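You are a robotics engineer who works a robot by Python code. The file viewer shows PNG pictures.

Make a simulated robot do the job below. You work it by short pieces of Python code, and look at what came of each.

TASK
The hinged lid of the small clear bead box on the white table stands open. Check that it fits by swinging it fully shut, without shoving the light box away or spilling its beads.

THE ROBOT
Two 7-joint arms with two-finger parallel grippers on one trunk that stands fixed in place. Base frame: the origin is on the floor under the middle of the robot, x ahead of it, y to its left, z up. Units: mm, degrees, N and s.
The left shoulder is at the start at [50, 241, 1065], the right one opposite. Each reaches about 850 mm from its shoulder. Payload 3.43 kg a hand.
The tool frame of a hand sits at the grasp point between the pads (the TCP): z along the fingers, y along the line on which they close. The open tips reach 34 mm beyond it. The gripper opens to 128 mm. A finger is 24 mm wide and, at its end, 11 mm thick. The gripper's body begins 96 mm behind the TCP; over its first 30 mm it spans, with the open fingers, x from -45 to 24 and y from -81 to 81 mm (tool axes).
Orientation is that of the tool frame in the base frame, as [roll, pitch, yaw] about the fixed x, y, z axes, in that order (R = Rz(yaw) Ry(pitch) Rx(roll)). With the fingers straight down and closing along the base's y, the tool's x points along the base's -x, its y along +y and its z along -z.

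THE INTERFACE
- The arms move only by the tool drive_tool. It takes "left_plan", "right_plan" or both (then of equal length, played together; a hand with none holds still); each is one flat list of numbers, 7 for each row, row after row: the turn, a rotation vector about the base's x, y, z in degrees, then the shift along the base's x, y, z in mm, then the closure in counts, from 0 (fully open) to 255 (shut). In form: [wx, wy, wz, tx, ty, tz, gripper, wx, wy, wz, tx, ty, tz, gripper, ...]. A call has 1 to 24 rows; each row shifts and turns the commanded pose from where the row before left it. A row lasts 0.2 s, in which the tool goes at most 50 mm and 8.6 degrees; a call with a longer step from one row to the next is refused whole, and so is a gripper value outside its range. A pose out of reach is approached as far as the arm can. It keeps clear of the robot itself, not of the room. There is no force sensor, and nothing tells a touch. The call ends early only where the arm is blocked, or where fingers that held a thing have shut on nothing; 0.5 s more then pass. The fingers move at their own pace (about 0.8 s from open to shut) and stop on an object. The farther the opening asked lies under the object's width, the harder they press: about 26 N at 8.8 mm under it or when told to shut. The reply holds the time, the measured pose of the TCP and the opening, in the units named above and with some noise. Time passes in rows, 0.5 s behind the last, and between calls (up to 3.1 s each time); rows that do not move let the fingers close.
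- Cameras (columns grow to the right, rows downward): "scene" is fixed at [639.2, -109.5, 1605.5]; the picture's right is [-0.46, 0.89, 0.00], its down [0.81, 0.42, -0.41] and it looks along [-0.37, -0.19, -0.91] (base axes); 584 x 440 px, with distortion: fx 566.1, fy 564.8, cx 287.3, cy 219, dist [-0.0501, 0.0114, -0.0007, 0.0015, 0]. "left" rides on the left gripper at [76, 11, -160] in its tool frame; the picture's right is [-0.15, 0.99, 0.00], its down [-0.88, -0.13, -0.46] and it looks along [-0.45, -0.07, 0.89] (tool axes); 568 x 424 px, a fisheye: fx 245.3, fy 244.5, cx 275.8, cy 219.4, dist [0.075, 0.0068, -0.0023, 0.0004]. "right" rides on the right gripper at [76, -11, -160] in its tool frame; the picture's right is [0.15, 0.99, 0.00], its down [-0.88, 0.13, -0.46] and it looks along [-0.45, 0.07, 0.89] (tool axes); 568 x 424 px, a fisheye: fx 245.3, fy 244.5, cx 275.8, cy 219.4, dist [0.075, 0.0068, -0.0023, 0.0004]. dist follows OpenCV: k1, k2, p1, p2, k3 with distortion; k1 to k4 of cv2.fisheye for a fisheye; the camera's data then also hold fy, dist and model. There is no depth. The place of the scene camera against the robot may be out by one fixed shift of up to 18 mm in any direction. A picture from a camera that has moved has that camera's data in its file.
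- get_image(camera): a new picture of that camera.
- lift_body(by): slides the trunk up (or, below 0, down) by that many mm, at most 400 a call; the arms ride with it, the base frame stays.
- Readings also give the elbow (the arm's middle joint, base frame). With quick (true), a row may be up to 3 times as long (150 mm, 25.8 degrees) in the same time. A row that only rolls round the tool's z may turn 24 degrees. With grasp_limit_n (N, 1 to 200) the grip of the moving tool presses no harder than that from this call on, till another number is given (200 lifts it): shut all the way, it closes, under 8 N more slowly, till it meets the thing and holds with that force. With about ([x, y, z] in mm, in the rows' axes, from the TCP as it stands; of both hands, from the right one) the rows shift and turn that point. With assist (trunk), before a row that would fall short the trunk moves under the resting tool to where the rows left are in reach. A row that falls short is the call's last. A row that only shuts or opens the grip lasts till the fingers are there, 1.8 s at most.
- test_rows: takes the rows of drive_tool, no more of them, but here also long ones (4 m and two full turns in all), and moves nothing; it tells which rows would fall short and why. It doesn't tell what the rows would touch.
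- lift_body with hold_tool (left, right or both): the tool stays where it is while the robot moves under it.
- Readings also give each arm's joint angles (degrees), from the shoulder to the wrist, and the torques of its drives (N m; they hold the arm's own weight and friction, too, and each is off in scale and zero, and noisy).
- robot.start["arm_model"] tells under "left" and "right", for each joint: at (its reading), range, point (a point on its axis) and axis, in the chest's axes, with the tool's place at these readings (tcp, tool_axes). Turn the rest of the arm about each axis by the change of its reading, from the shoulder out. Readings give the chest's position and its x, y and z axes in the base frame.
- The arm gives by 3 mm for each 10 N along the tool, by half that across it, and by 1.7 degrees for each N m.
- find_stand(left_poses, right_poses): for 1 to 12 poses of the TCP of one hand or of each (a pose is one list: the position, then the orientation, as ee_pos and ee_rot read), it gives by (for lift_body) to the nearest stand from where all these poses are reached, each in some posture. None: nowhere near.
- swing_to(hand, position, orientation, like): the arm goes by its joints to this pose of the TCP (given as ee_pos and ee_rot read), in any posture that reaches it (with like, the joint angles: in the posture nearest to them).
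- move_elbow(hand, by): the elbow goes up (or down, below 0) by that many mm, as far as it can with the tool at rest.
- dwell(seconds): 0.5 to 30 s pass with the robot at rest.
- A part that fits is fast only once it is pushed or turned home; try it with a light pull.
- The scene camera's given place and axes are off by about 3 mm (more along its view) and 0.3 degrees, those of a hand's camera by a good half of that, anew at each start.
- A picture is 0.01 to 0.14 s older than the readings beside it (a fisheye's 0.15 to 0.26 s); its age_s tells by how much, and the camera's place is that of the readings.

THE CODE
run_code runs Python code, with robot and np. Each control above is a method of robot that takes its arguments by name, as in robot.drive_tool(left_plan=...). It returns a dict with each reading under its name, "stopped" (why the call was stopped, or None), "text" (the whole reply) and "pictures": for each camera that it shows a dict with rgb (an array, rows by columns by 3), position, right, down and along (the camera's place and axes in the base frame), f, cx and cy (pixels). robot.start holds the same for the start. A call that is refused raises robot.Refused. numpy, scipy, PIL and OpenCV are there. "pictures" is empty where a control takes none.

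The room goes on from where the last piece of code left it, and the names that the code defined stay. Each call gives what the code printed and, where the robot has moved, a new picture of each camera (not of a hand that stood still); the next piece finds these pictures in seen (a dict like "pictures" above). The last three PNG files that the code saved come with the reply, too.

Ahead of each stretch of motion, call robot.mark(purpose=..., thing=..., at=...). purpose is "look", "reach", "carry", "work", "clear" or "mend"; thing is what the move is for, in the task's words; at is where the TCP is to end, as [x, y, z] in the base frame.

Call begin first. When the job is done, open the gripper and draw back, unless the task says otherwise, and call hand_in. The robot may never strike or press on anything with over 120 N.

Request:
begin()

```text
The code runs in /workdir/runs/start0.
time: 0.0
left_ee_pos: [439.8, -11.3, 1080.3]
left_ee_rot: [180.0, 0.0, -179.8]
left_grip_width: 127.9
left_joint angles: [116.1, 4.2, -79.3, 68.0, -69.2, 110.4, -109.9]
left_joint torques: [14.4, 1.23, 4.52, -2.78, 0.0, -0.2, 0.03]
left_elbow: [328.4, 243.3, 1206.7]
right_ee_pos: [299.2, -411.4, 984.7]
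right_ee_rot: [180.0, -0.1, 180.0]
right_grip_width: 128.1
right_joint angles: [20.6, 120.7, -7.4, 120.2, 122.5, -88.4, 22.1]
right_joint torques: [3.61, 8.92, 4.73, -2.84, 0.07, -0.13, 0.1]
right_elbow: [15.8, -510.5, 1219.2]
trunk travel left (down, up): [-236.0, 165.0]
chest position: [0.7, -1.3, 1065.2]
chest axes: [[1.0, 0.0002, 0.0], [-0.0002, 1.0, 0.0], [0.0, 0.0, 1.0]]
at 0 s; pictures: scene, right, left
```

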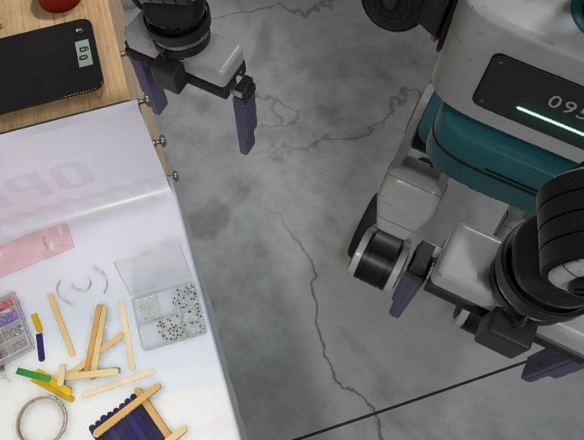

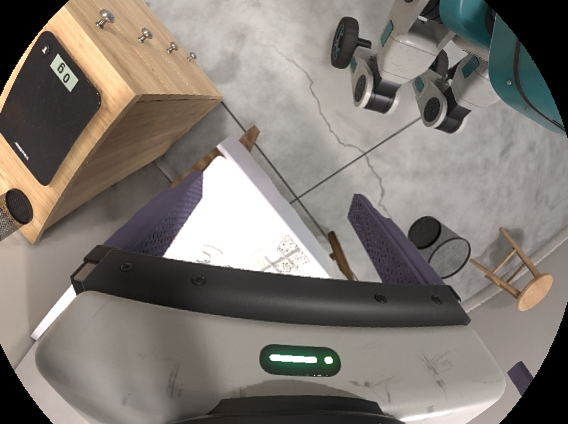

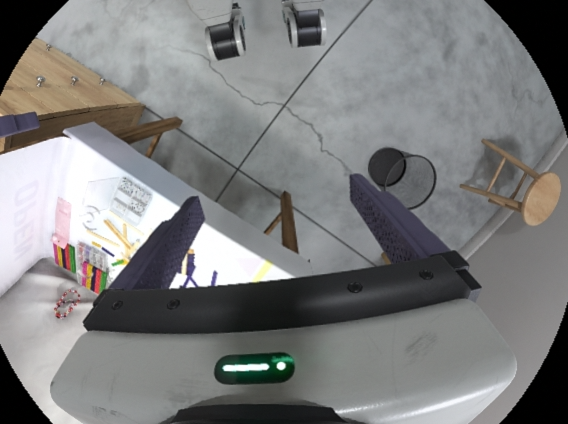

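```python
import cv2, json
from PIL import Image
P = robot.start['pictures']
for k,v in P.items():
    print(k, {a:(b if a!='rgb' else b.shape) for a,b in v.items()})
print({k:v for k,v in robot.start.items() if k not in('pictures',)})
def crop(rgb, x0,y0,x1,y1,s,name):
    im = cv2.resize(rgb[y0:y1,x0:x1],None,fx=s,fy=s,interpolation=cv2.INTER_CUBIC)
    Image.fromarray(im).save(name)
crop(P['scene']['rgb'],90,220,240,370,6,'a.png')
crop(P['left']['rgb'],60,150,180,250,8,'b.png')
crop(P['right']['rgb'],230,210,340,290,8,'c.png')
```

```text
scene {'position': array([ 639.2, -109.5, 1605.5]), 'right': array([-0.4637,  0.886 ,  0.    ]), 'down': array([ 0.8069,  0.4223, -0.413 ]), 'along': array([-0.3659, -0.1915, -0.9107]), 'f': 566.1, 'cx': 287.3, 'cy': 219.0, 'fy': 564.8, 'dist': array([-0.0501,  0.0114, -0.0007,  0.0015,  0.    ]), 'model': 'radial', 'age_s': 0.077, 'rgb': (440, 584, 3)}
right {'position': array([ 221.3, -422.5, 1144.1]), 'right': array([-0.1479,  0.989 , -0.0017]), 'down': array([0.8795, 0.1322, 0.4573]), 'along': array([ 0.4524,  0.0662, -0.8894]), 'f': 245.3, 'cx': 275.8, 'cy': 219.4, 'fy': 244.5, 'dist': array([ 0.075 ,  0.0068, -0.0023,  0.0004]), 'model': 'fisheye', 'age_s': 0.193, 'rgb': (424, 568, 3)}
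left {'position': array([3.6430e+02, 1.1000e+00, 1.2408e+03]), 'right': array([ 1.440e-01,  9.896e-01, -7.000e-04]), 'down': array([ 0.881 , -0.1279,  0.4555]), 'along': array([ 0.4507, -0.0662, -0.8902]), 'f': 245.3, 'cx': 275.8, 'cy': 219.4, 'fy': 244.5, 'dist': array([ 0.075 ,  0.0068, -0.0023,  0.0004]), 'model': 'fisheye', 'age_s': 0.232, 'rgb': (424, 568, 3)}
{'stopped': None, 'text': 'time: 0.0\nleft_ee_pos: [439.8, -11.3, 1080.3]\nleft_ee_rot: [180.0, 0.0, -179.8]\nleft_grip_width: 127.9\nleft_joint angles: [116.1, 4.2, -79.3, 68.0, -69.2, 110.4, -109.9]\nleft_joint torques: [14.4, 1.23, 4.52, -2.78, 0.0, -0.2, 0.03]\nleft_elbow: [328.4, 243.3, 1206.7]\nright_ee_pos: [299.2, -411.4, 984.7]\nright_ee_rot: [180.0, -0.1, 180.0]\nright_grip_width: 128.1\nright_joint angles: [20.6, 120.7, -7.4, 120.2, 122.5, -88.4, 22.1]\nright_joint torques: [3.61, 8.92, 4.73, -2.84, 0.07, -0.13, 0.1]\nright_elbow: [15.8, -510.5, 1219.2]\ntrunk travel left (down, up): [-236.0, 165.0]\nchest position: [0.7, -1.3, 1065.2]\nchest axes: [[1.0, 0.0002, 0.0], [-0.0002, 1.0, 0.0], [0.0, 0.0, 1.0]]', 'time': 0.0, 'left_ee_pos': [439.8, -11.3, 1080.3], 'left_ee_rot': [180.0, 0.0, -179.8], 'left_grip_width': 127.9, 'left_joint angles': [116.1, 4.2, -79.3, 68.0, -69.2, 110.4, -109.9], 'left_joint torques': [14.4, 1.23, 4.52, -2.78, 0.0, -0.2, 0.03], 'left_elbow': [328.4, 243.3, 1206.7], 'right_ee_pos': [299.2, -411.4, 984.7], 'right_ee_rot': [180.0, -0.1, 180.0], 'right_grip_width': 128.1, 'right_joint angles': [20.6, 120.7, -7.4, 120.2, 122.5, -88.4, 22.1], 'right_joint torques': [3.61, 8.92, 4.73, -2.84, 0.07, -0.13, 0.1], 'right_elbow': [15.8, -510.5, 1219.2], 'trunk travel left (down, up)': [-236.0, 165.0], 'chest position': [0.7, -1.3, 1065.2], 'chest axes': [[1.0, 0.0002, 0.0], [-0.0002,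 1.0, 0.0], [0.0, 0.0, 1.0]], 'arm_model': {'left': {'at': [116.11, 4.24, -79.32, 67.98, -69.16, 110.37, -109.92], 'range': [[-66.0, 170.0], [-23.0, 147.0], [-147.0, 147.0], [2.0, 144.0], [-164.0, 164.0], [-115.0, 115.0], [-172.0, 172.0]], 'point': [[50.0, 176.8, 0.0], [50.0, 241.2, 0.0], [133.3, 248.0, 40.8], [327.3, 244.5, 140.0], [374.8, 168.6, 180.1], [440.2, -11.0, 251.2], [440.1, -11.1, 196.2]], 'axis': [[0.0, -1.0, 0.0], [-0.4401, 0.0, 0.898], [-0.8955, -0.0739, -0.4389], [0.4448, -0.1848, -0.8764], [-0.3206, 0.8808, -0.3484], [0.9398, 0.3417, -0.001], [0.0008, 0.0007, 1.0]], 'slides': [False, False, False, False, False, False, False], 'tcp': [440.0, -11.2, 15.2], 'tool_axes': [[-1.0, -0.0011, 0.0008], [-0.0011, 1.0, -0.0007], [-0.0008, -0.0007, -1.0]]}, 'right': {'at': [20.64, 120.74, -7.35, 120.22, 122.5, -88.4, 22.1], 'range': [[-66.0, 170.0], [-23.0, 147.0], [-147.0, 147.0], [2.0, 144.0], [-164.0, 164.0], [-115.0, 115.0], [-172.0, 172.0]], 'point': [[50.0, -176.7, 0.0], [50.0, -241.1, 0.0], [33.2, -321.1, 44.5], [13.5, -508.9, 153.2], [109.0, -488.3, 161.3], [298.0, -411.6, 155.7], [298.0, -411.6, 100.7]], 'axis': [[0.0, -1.0, 0.0], [-0.9358, 0.0, -0.3524], [-0.1801, -0.8595, 0.4783], [-0.1807, 0.5069, 0.8429], [0.9262, 0.3761, -0.0277], [0.3763, -0.9265, 0.0004], [0.0004, -0.0003, -1.0]], 'slides': [False, False, False, False, False, False, False], 'tcp': [298.1, -411.7, -80.3], 'tool_axes': [[-1.0, -0.0001, -0.0004], [-0.0001, 1.0, -0.0003], [0.0004, -0.0003, -1.0]]}}}
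at 0 s; pictures: a.png, b.png, c.png
```

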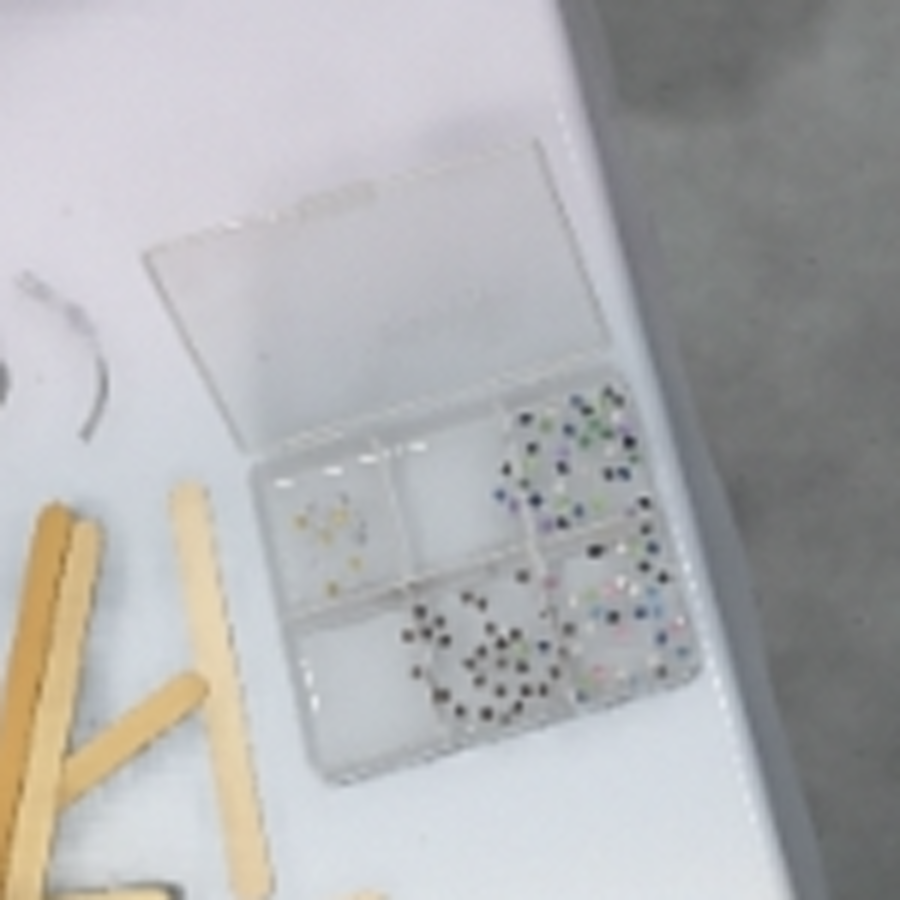

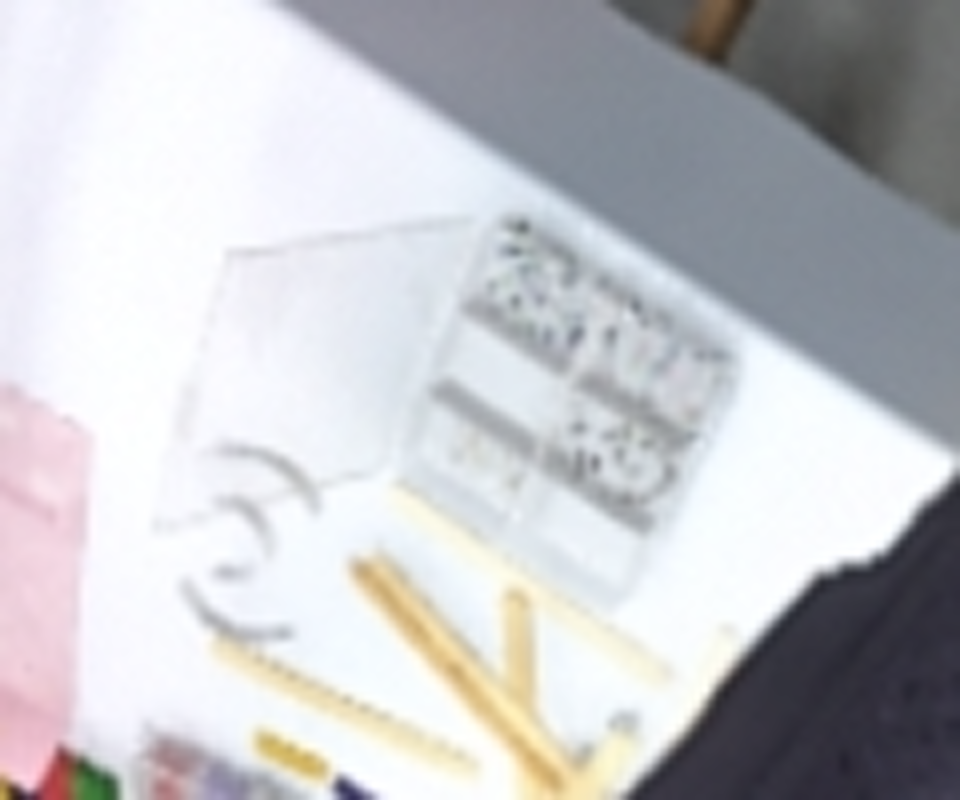

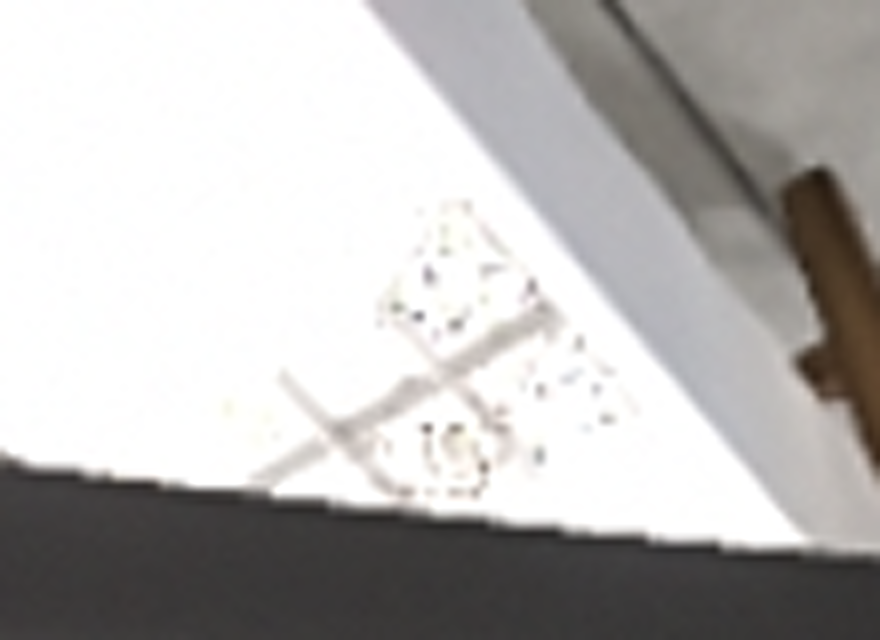

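```python
def Kmat(c): return np.array([[c['f'],0,c['cx']],[0,c['fy'],c['cy']],[0,0,1.]])
def Rcam(c):
    R=np.array([c['right'],c['down'],c['along']],float)
    U,_,Vt=np.linalg.svd(R); return U@Vt
def ray(c,u,v):
    p=np.array([[[u,v]]],float)
    if c['model']=='fisheye': n=cv2.fisheye.undistortPoints(p,Kmat(c),np.array(c['dist'],float))[0,0]
    else: n=cv2.undistortPoints(p,Kmat(c),np.array(c['dist'],float))[0,0]
    d=Rcam(c).T@np.array([n[0],n[1],1]); return np.array(c['position'],float), d/np.linalg.norm(d)
def proj(c,X):
    X=np.atleast_2d(np.array(X,float)); Y=(X-np.array(c['position']))@Rcam(c).T
    if c['model']=='fisheye': p,_=cv2.fisheye.projectPoints(Y.reshape(-1,1,3),np.zeros(3),np.zeros(3),Kmat(c),np.array(c['dist'],float))
    else: p,_=cv2.projectPoints(Y.reshape(-1,1,3),np.zeros(3),np.zeros(3),Kmat(c),np.array(c['dist'],float))
    return p.reshape(-1,2)
def tri(rays):
    A=np.zeros((3,3));b=np.zeros(3)
    for o,d in rays:
        M=np.eye(3)-np.outer(d,d);A+=M;b+=M@o
    X=np.linalg.solve(A,b)
    return X,[np.linalg.norm(np.cross(X-o,d)) for o,d in rays]
def onz(c,u,v,z):
    o,d=ray(c,u,v); return o+d*(z-o[2])/d[2]
def un(x0,y0,s,u,v): return (x0+(u+.5)/s-.5,y0+(v+.5)/s-.5)
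np.set_printoptions(precision=1,suppress=True)
S={'tipF':(143,255),'tipN':(538,140),'hF':(247,458),'hN':(612,352),'fF':(325,788),'fN':(708,680)}
L={'tipF':(155,528),'tipN':(228,255),'hF':(390,465),'hN':(485,215),'fF':(620,612),'fN':(745,350)}
pts={}
for k in S:
    X,e=tri([ray(P['scene'],*un(90,220,6,*S[k])),ray(P['left'],*un(60,150,8,*L[k]))]);pts[k]=X;print(k,X,np.round(e,1))
for a,b in [('tipF','tipN'),('hF','hN'),('fF','fN'),('tipF','hF'),('tipN','hN'),('fF','hF'),('fN','hN')]:
    print(a,b,np.linalg.norm(pts[a]-pts[b]),pts[a]-pts[b])
# sticks
for s,l in [((188,483),(395,487)),((55,505),(355,565)),((205,680),(518,590)),((85,440),(318,512))]:
    print(tri([ray(P['scene'],*un(90,220,6,*s)),ray(P['left'],*un(60,150,8,*l))]))
crop(P['scene']['rgb'],0,0,292,440,3,'a.png')
crop(P['left']['rgb'],0,80,300,340,4,'b.png')
crop(P['right']['rgb'],0,0,400,340,3,'c.png')
```

```text
tipF [ 503.6 -471.4  821.7] [2.5 2.5]
tipN [ 433.  -399.6  824.8] [2.3 2.3]
hF [ 524.7 -451.2  739.6] [1.9 1.9]
hN [ 454.1 -380.7  738.9] [1.6 1.6]
fF [ 587.8 -385.5  739.6] [2.9 2.9]
fN [ 515.6 -317.1  723.6] [3.1 3.1]
tipF tipN 100.74813948924191 [ 70.6 -71.8  -3.1]
hF hN 99.81126681499295 [ 70.6 -70.5   0.7]
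fF fN 100.7347818011308 [ 72.2 -68.4  16. ]
tipF hF 87.19267538050904 [-21.1 -20.2  82.1]
tipN hN 90.46166463572334 [-21.1 -18.9  85.9]
fF hF 91.12667193848876 [63.1 65.8 -0. ]
fN hN 89.76329099729243 [ 61.5  63.6 -15.3]
(array([ 536.7, -466.6,  725.2]), [np.float64(1.1866981780384849), np.float64(1.1866981780384476)])
(array([ 559.2, -492.5,  730.8]), [np.float64(1.1165373057297294), np.float64(1.1165373057297516)])
(array([ 579.1, -431.7,  728. ]), [np.float64(1.678941800592319), np.float64(1.6789418005921595)])
(array([ 539.3, -497. ,  730.6]), [np.float64(2.6898530506306804), np.float64(2.689853050630411)])
at 0 s; pictures: a.png, b.png, c.png
```

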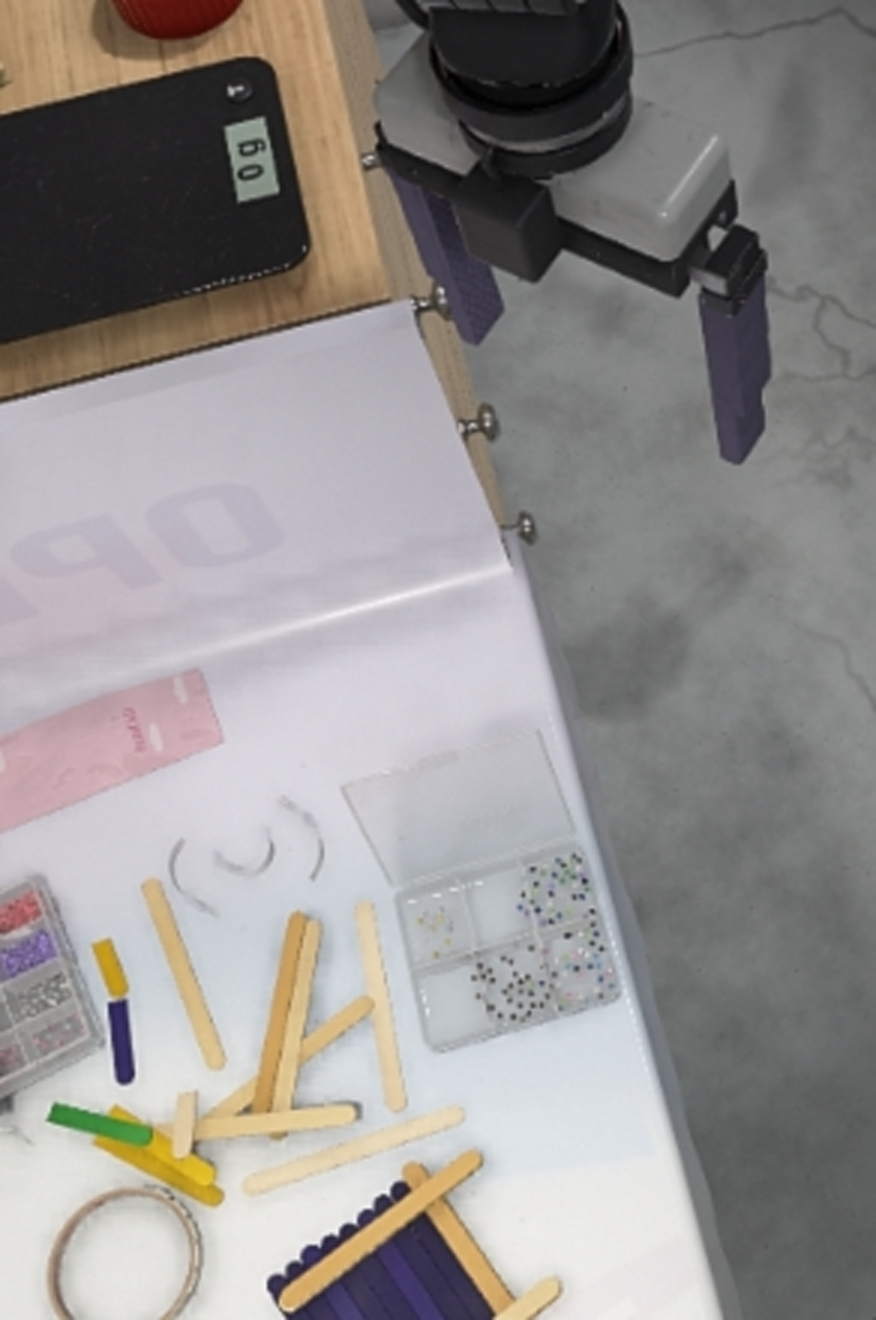

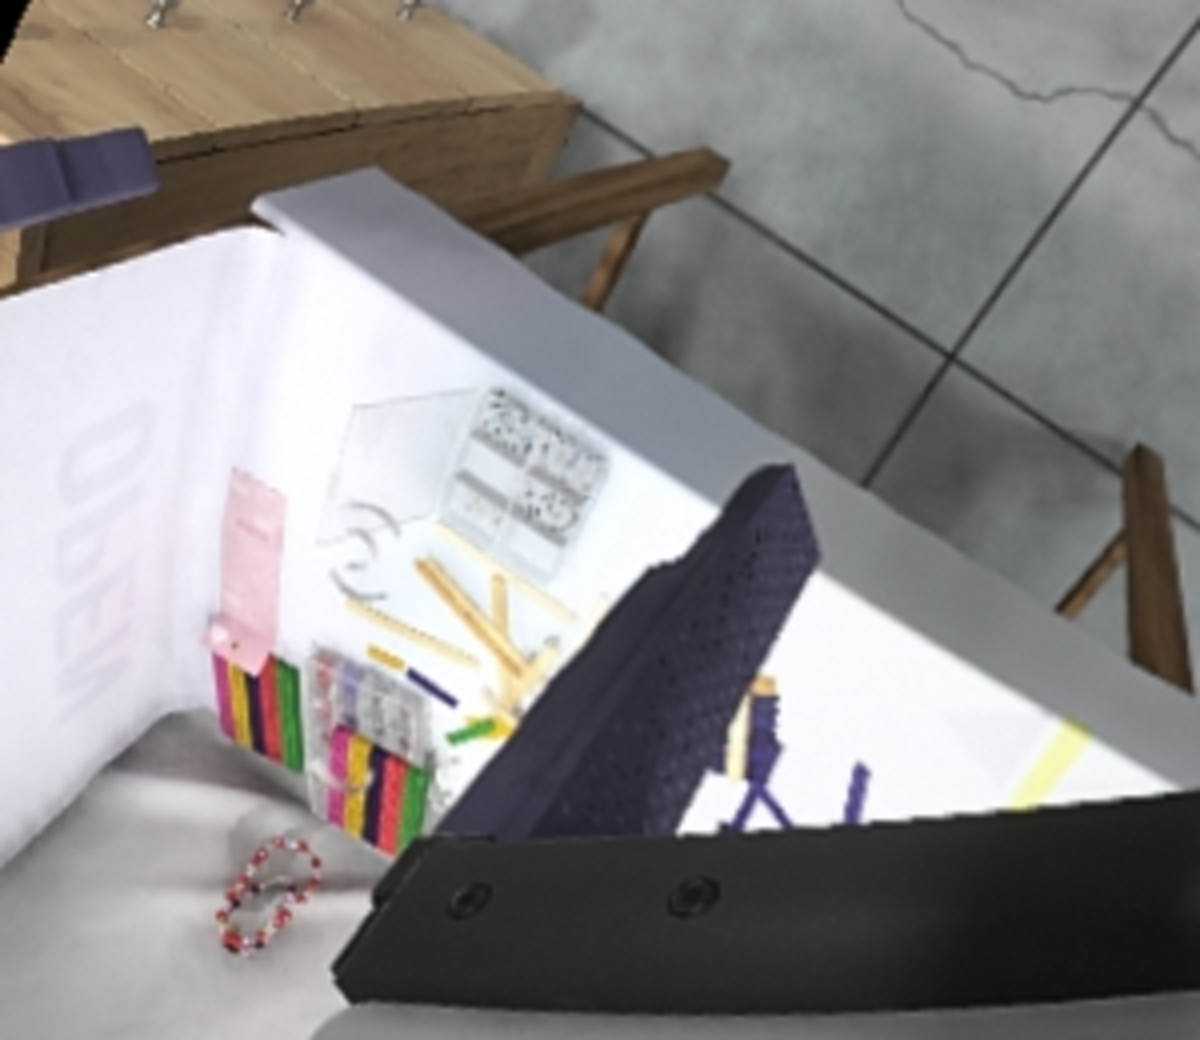

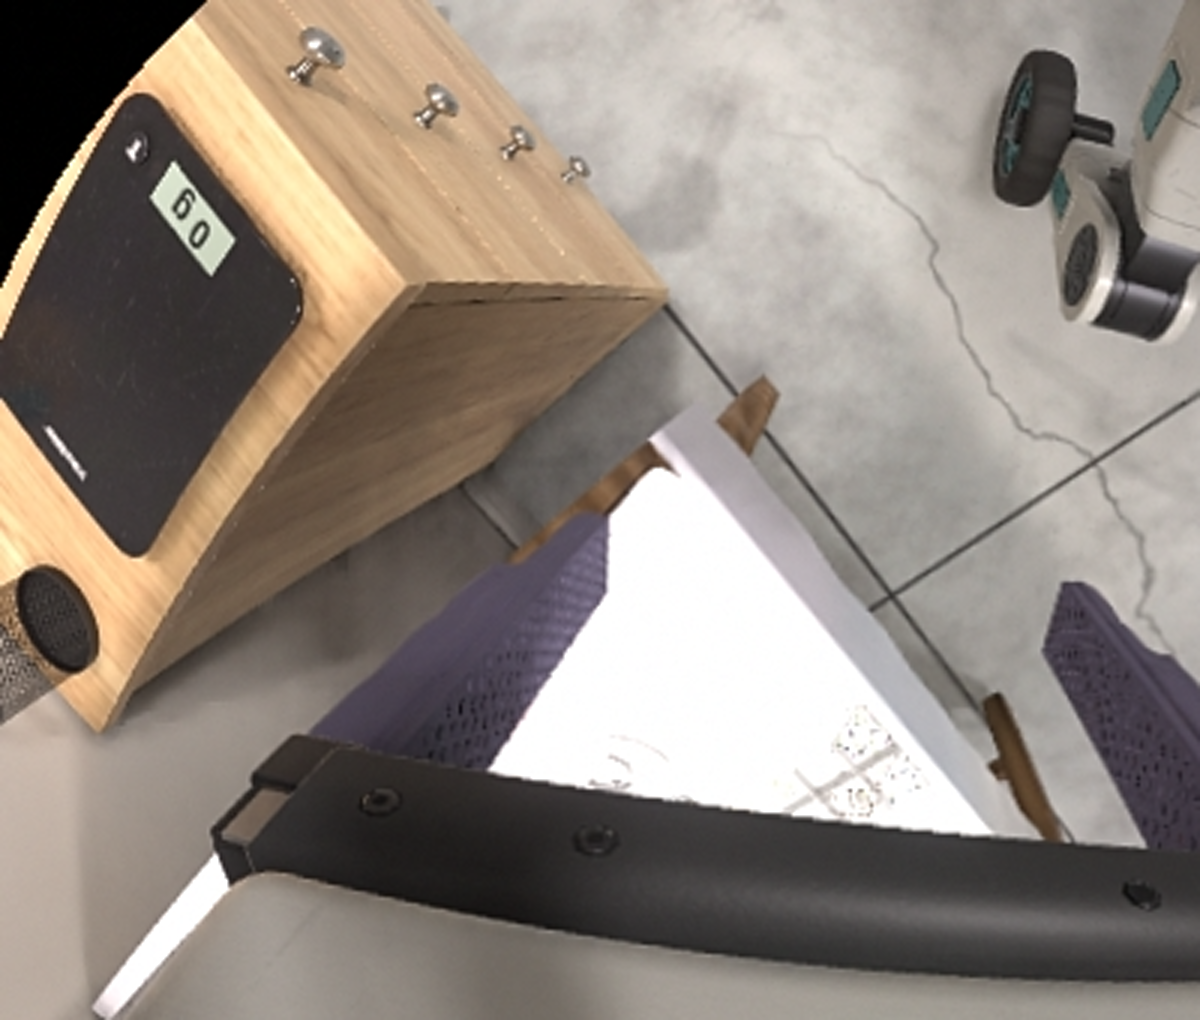

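```python
def avg(cam,n=8):
    cs=[robot.get_image(camera=cam)['pictures'][cam] for _ in range(n)]
    c=dict(cs[-1]); c['rgbf']=np.mean([x['rgb'].astype(np.float32) for x in cs],0); c['rgb']=c['rgbf'].round().astype(np.uint8)
    for k in('position','right','down','along'): c[k]=np.mean([x[k] for x in cs],0)
    return c
A0={k:avg(k) for k in('scene','left','right')}
for k in A0: print(k,A0[k]['position'],A0[k]['along']*1000)
H=np.array([489.4,-416,739.]); U=np.array([1,1,0])/2**.5; Hd=np.array([1,-1,0])/2**.5
def bf(X): X=np.array(X)-H; return np.array([X@U,X@Hd,X[2]+H[2]])
for nm,(u,v) in {'topcorner':(410,300),'foot':(513,570),'topfar':(0,403)}.items():
    print(nm,[bf(onz(P['scene'],*un(0,0,3,u,v),z)) for z in (725,800,900,950,1000)])
print('edge',[bf(onz(P['scene'],*un(0,0,3,u,v),725)) for u,v in((550,700),(720,1300))])
for u,v in[(100,1005),(220,860),(610,512),(655,468)]:
    o,d=ray(P['right'],*un(0,0,3,u,v)); print((u,v),[bf(o+d*t) for t in (200,300,400,500,700)])
def enh(c,x0,y0,x1,y1,s,name,lo=None,hi=None):
    a=c['rgbf'][y0:y1,x0:x1]
    if lo is None: lo,hi=np.percentile(a,15),np.percentile(a,99.8)
    im=cv2.resize(a,None,fx=s,fy=s,interpolation=cv2.INTER_CUBIC)
    im=np.clip((im-lo)/(hi-lo)*255,0,255).astype(np.uint8)
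    if name: Image.fromarray(im).save(name)
    return im
enh(A0['scene'],100,230,220,360,8,'a.png',120,235)
enh(A0['left'],70,160,170,240,10,'b.png',150,255)
enh(A0['right'],190,210,330,290,8,'c.png',150,255)
```

```text
scene [ 639.2 -109.5 1605.5] [-365.9 -191.5 -910.7]
left [ 364.3    1.1 1240.8] [ 450.7  -66.2 -890.2]
right [ 221.3 -422.5 1144.1] [ 452.4   66.2 -889.4]
topcorner [array([-382.5,  -30.4,  725. ]), array([-322.4,  -37.2,  800. ]), array([-242.3,  -46.4,  900. ]), array([-202.3,  -50.9,  950. ]), array([-162.3,  -55.5, 1000. ])]
foot [array([-173.5,  -51.6,  725. ]), array([-131.3,  -56.7,  800. ]), array([-74.9, -63.4, 900. ]), array([-46.7, -66.7, 950. ]), array([ -18.6,  -70.1, 1000. ])]
topfar [array([-384.6,  229.7,  725. ]), array([-324.3,  200.7,  800. ]), array([-244.,  162.,  900.]), array([-203.9,  142.7,  950. ]), array([-163.7,  123.4, 1000. ])]
edge [array([-86.2, -53.7, 725. ]), array([250.6, -59.9, 725. ])]
(100, 1005) [array([-194.3,    5.6, 1083.6]), array([-194.3,  101. , 1053.3]), array([-194.4,  196.3, 1023.1]), array([-194.5,  291.6,  992.8]), array([-194.6,  482.2,  932.3])]
(220, 860) [array([-194.5,  -11.3, 1045. ]), array([-194.6,   75.6,  995.4]), array([-194.8,  162.4,  945.8]), array([-194.9,  249.3,  896.3]), array([-195.2,  423. ,  797.1])]
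(610, 512) [array([-187.5, -108. ,  959.6]), array([-184.1,  -69.6,  867.4]), array([-180.8,  -31.1,  775.1]), array([-177.5,    7.4,  682.9]), array([-170.8,   84.3,  498.4])]
(655, 468) [array([-188.7, -123.6,  953.8]), array([-185.9,  -92.9,  858.7]), array([-183.2,  -62.2,  763.6]), array([-180.4,  -31.5,  668.4]), array([-174.9,   29.9,  478.2])]
at 0 s; pictures: a.png, b.png, c.png
```

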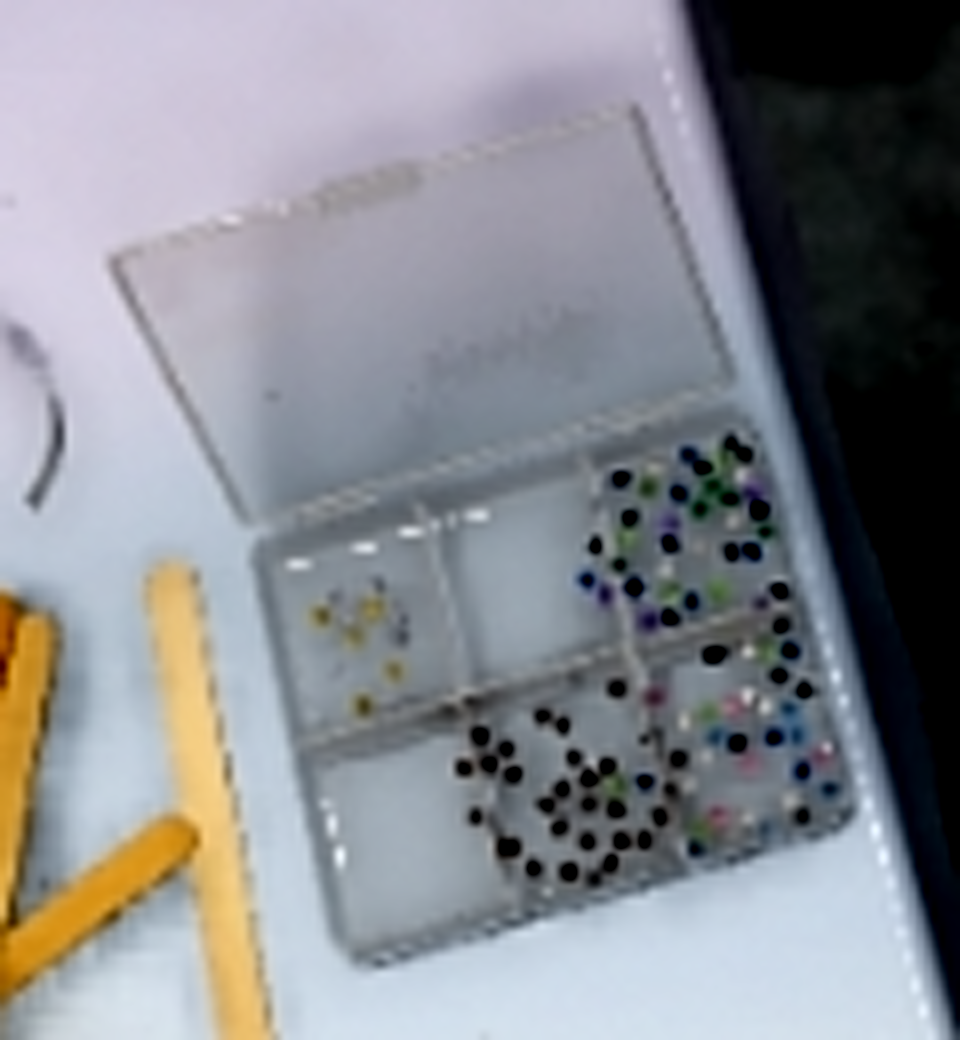

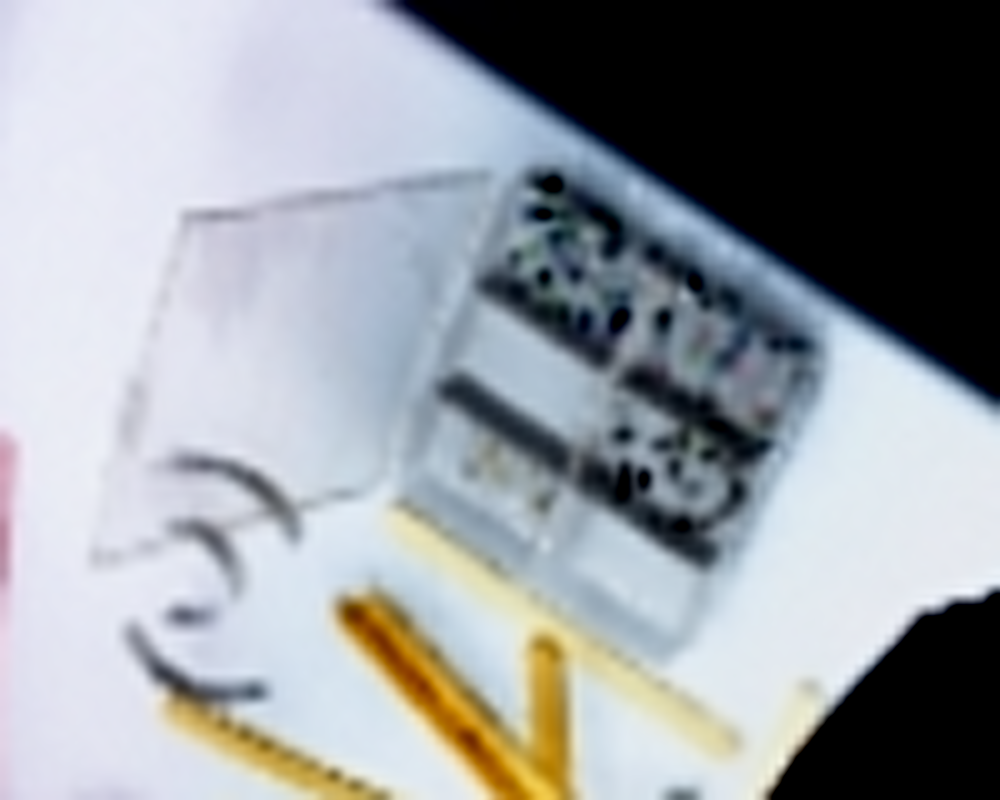

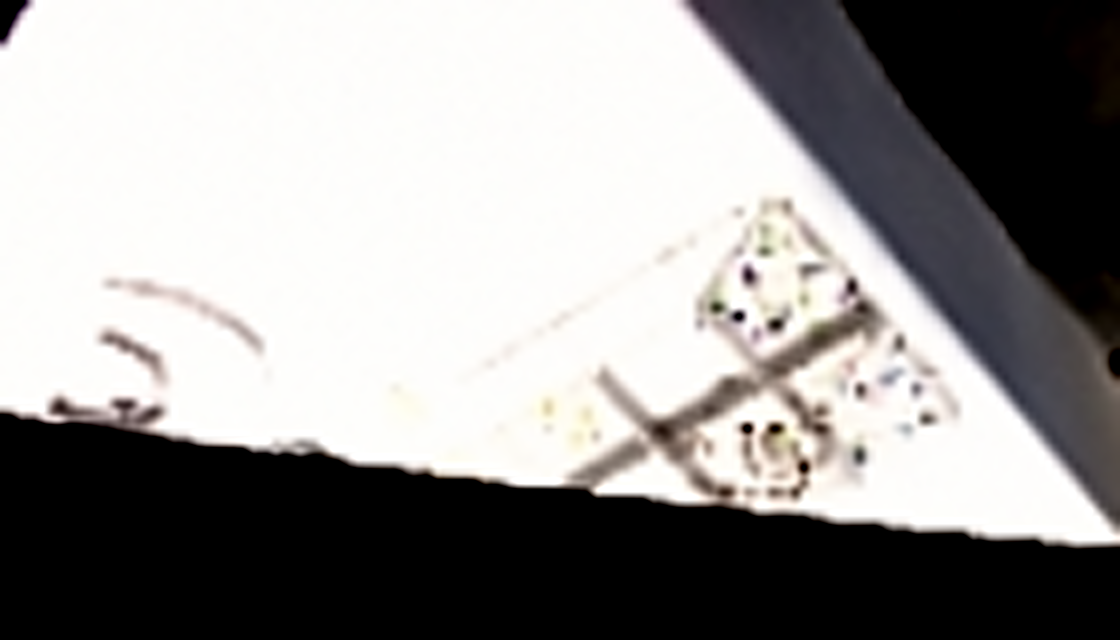

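```python
from scipy.spatial.transform import Rotation as Rot
def W(u,h,z): return np.array([H[0],H[1],0])+U*u+Hd*h+np.array([0,0,z])
p0=np.array(robot.start['right_ee_pos'])
B=[p0,W(-65,-130,985),W(-60,-25,955),W(-60,0,880)]
def bez(B,t): return (1-t)**3*B[0]+3*(1-t)**2*t*B[1]+3*(1-t)*t*t*B[2]+t**3*B[3]
N=10; ts=[(1-np.cos(np.pi*i/N))/2 for i in range(N+1)]
plan1=[]
for i in range(N):
    d=bez(B,ts[i+1])-bez(B,ts[i]); plan1+= [0,0,-45*(ts[i+1]-ts[i]),*d,255]
    print(bf(bez(B,ts[i+1])),np.linalg.norm(d).round(1),round(45*ts[i+1],1))
plan1=[float(x) for x in plan1]
ext=[];prev=B[3]
for q in [W(-45,0,842),W(-10,0,850),W(30,0,840),W(58,0,812),W(68,0,773)]:
    ext+=[0,0,0,*map(float,q-prev),255];prev=q
print(robot.test_rows(right_plan=plan1+ext)['text'])
```

```text
[-126.5 -137.   984.7] 4.8 1.1
[-113.9 -133.   983.9] 13.2 4.3
[ -97.6 -122.1  980.9] 19.8 9.3
[ -82.2 -102.2  973.6] 26.2 15.5
[-70.8 -75.3 960.6] 31.9 22.5
[-64.1 -47.2 942.2] 34.2 29.5
[-61.1 -24.1 920.8] 31.7 35.7
[-60.2  -9.2 900.3] 25.4 40.7
[-60.   -2.  885.4] 16.5 43.9
[-60.  -0. 880.] 5.8 45.0
every row is in reach
at 0 s; pictures: scene
```

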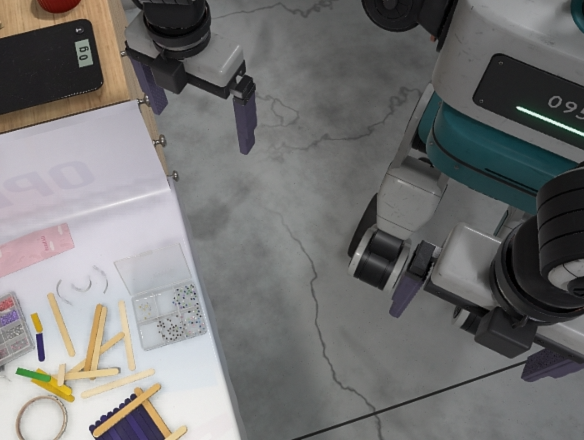

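```python
robot.mark(purpose="reach",thing="hinged lid of the bead box",at=[float(x) for x in B[3]])
r=robot.drive_tool(right_plan=plan1); print(r['text'],r['stopped'])
cmd=B[3].copy(); print(cmd,bf(r['right_ee_pos']))
A1={k:avg(k) for k in('scene','left','right')}; r1=r
enh(A1['scene'],80,190,220,360,6,'a.png',40,235)
enh(A1['left'],20,130,170,240,7,'b.png',50,255)
enh(A1['right'],180,110,420,300,5,'c.png',100,255);
```

```text
time: 2.4
left_ee_pos: [440.0, -11.3, 1080.2]
left_ee_rot: [180.0, 0.0, -179.8]
left_grip_width: 127.9
left_joint angles: [116.1, 4.3, -79.3, 68.0, -69.2, 110.4, -109.9]
left_joint torques: [14.22, 1.18, 4.45, -3.35, 0.01, -0.08, 0.08]
left_elbow: [328.4, 243.3, 1206.7]
right_ee_pos: [445.7, -458.1, 880.3]
right_ee_rot: [-179.9, -0.2, 134.9]
right_grip_width: 0.2
right_joint angles: [-30.2, 130.4, 8.1, 91.3, 127.4, -65.5, 51.9]
right_joint torques: [10.25, 9.0, 4.29, -2.69, -0.07, -0.07, 0.11]
right_elbow: [168.6, -475.5, 1232.5]
right joints allow a turn about the tool's z of: [130.0, -230.0]
trunk travel left (down, up): [-236.0, 165.0]
chest position: [0.8, -1.3, 1065.3]
chest axes: [[1.0, 0.0, -0.0002], [0.0, 1.0, 0.0], [0.0002, 0.0, 1.0]] None
[ 447.  -458.4  880. ] [-60.7  -1.1 880.3]
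at 2 s; pictures: scene, right, a.png, b.png, c.png
```

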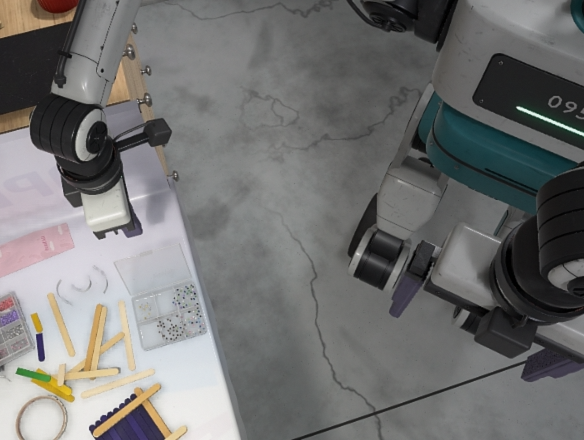

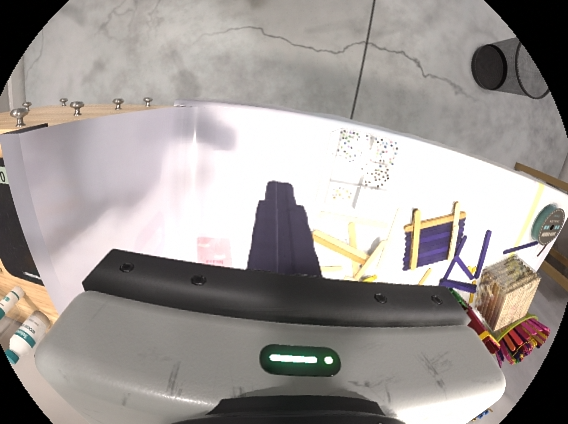

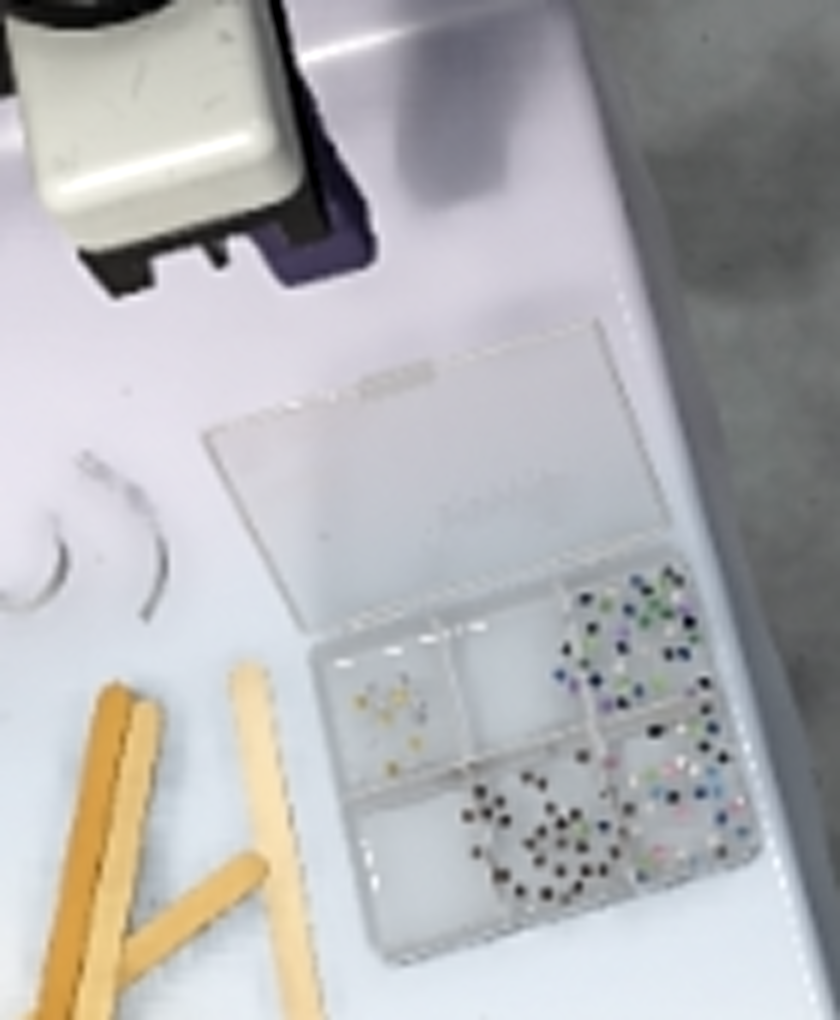

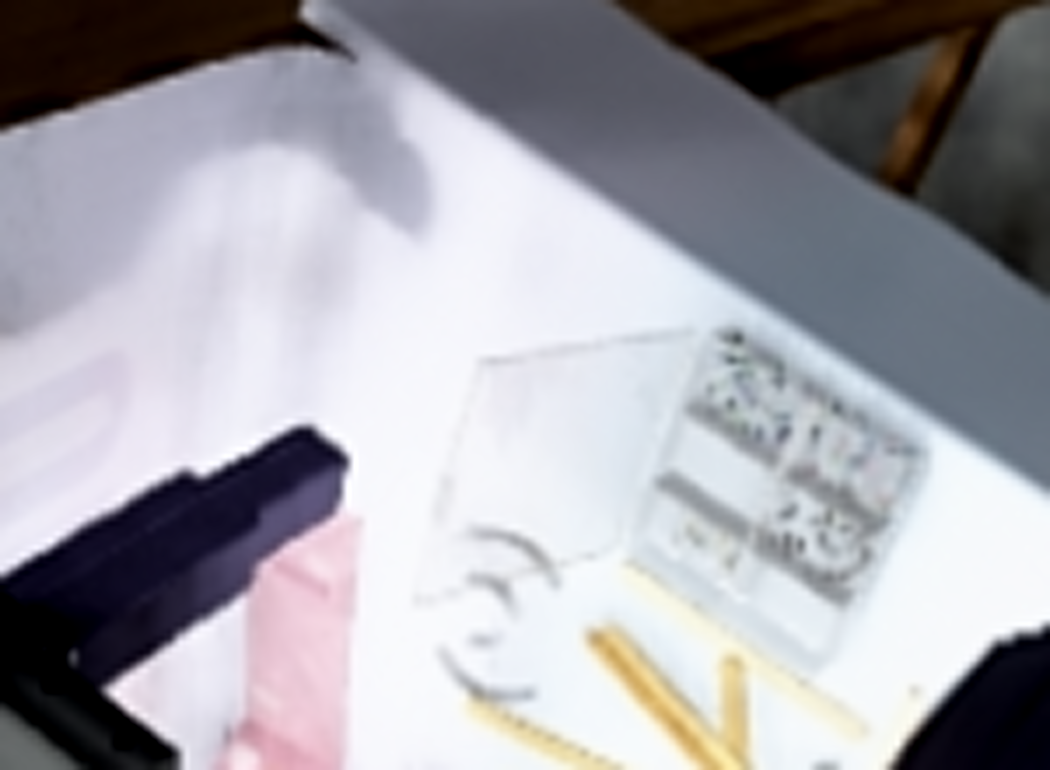

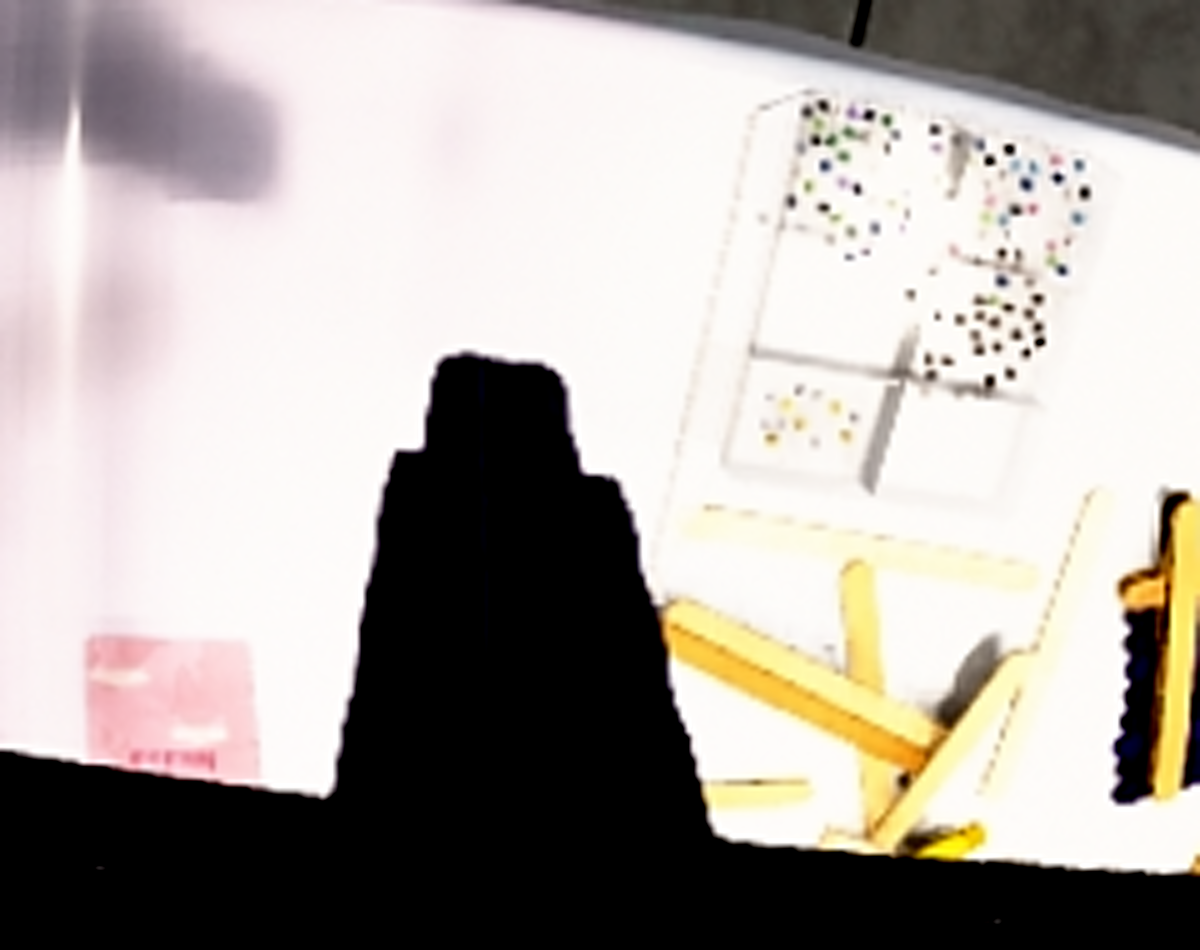

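```python
def toolpts(r,L,side='right'):
    R=Rot.from_euler('xyz',r[side+'_ee_rot'],degrees=True).as_matrix()
    return np.array(r[side+'_ee_pos'])+np.array(L,float)@R.T
tipc=[[12,11,34],[-12,11,34],[-12,-11,34],[12,-11,34]]
def over(c,x0,y0,x1,y1,s,name,polys,lo=0,hi=255):
    im=enh(c,x0,y0,x1,y1,s,None,lo,hi).copy()
    for pl,col in polys:
        q=(proj(c,pl)+.5-[x0,y0])*s-.5
        for p in q: cv2.circle(im,tuple(int(round(x)) for x in p),3,col,-1)
    Image.fromarray(im).save(name)
T=toolpts(r1,tipc); pl=[(T,(0,255,0)),(list(pts.values()),(255,0,0))]
over(A1['scene'],100,205,200,280,10,'a.png',pl,0,235)
over(A1['left'],30,165,130,230,10,'b.png',pl,0,255)
over(A1['right'],290,115,420,245,8,'c.png',pl,170,255)
```

```text
at 2 s; pictures: a.png, b.png, c.png
```

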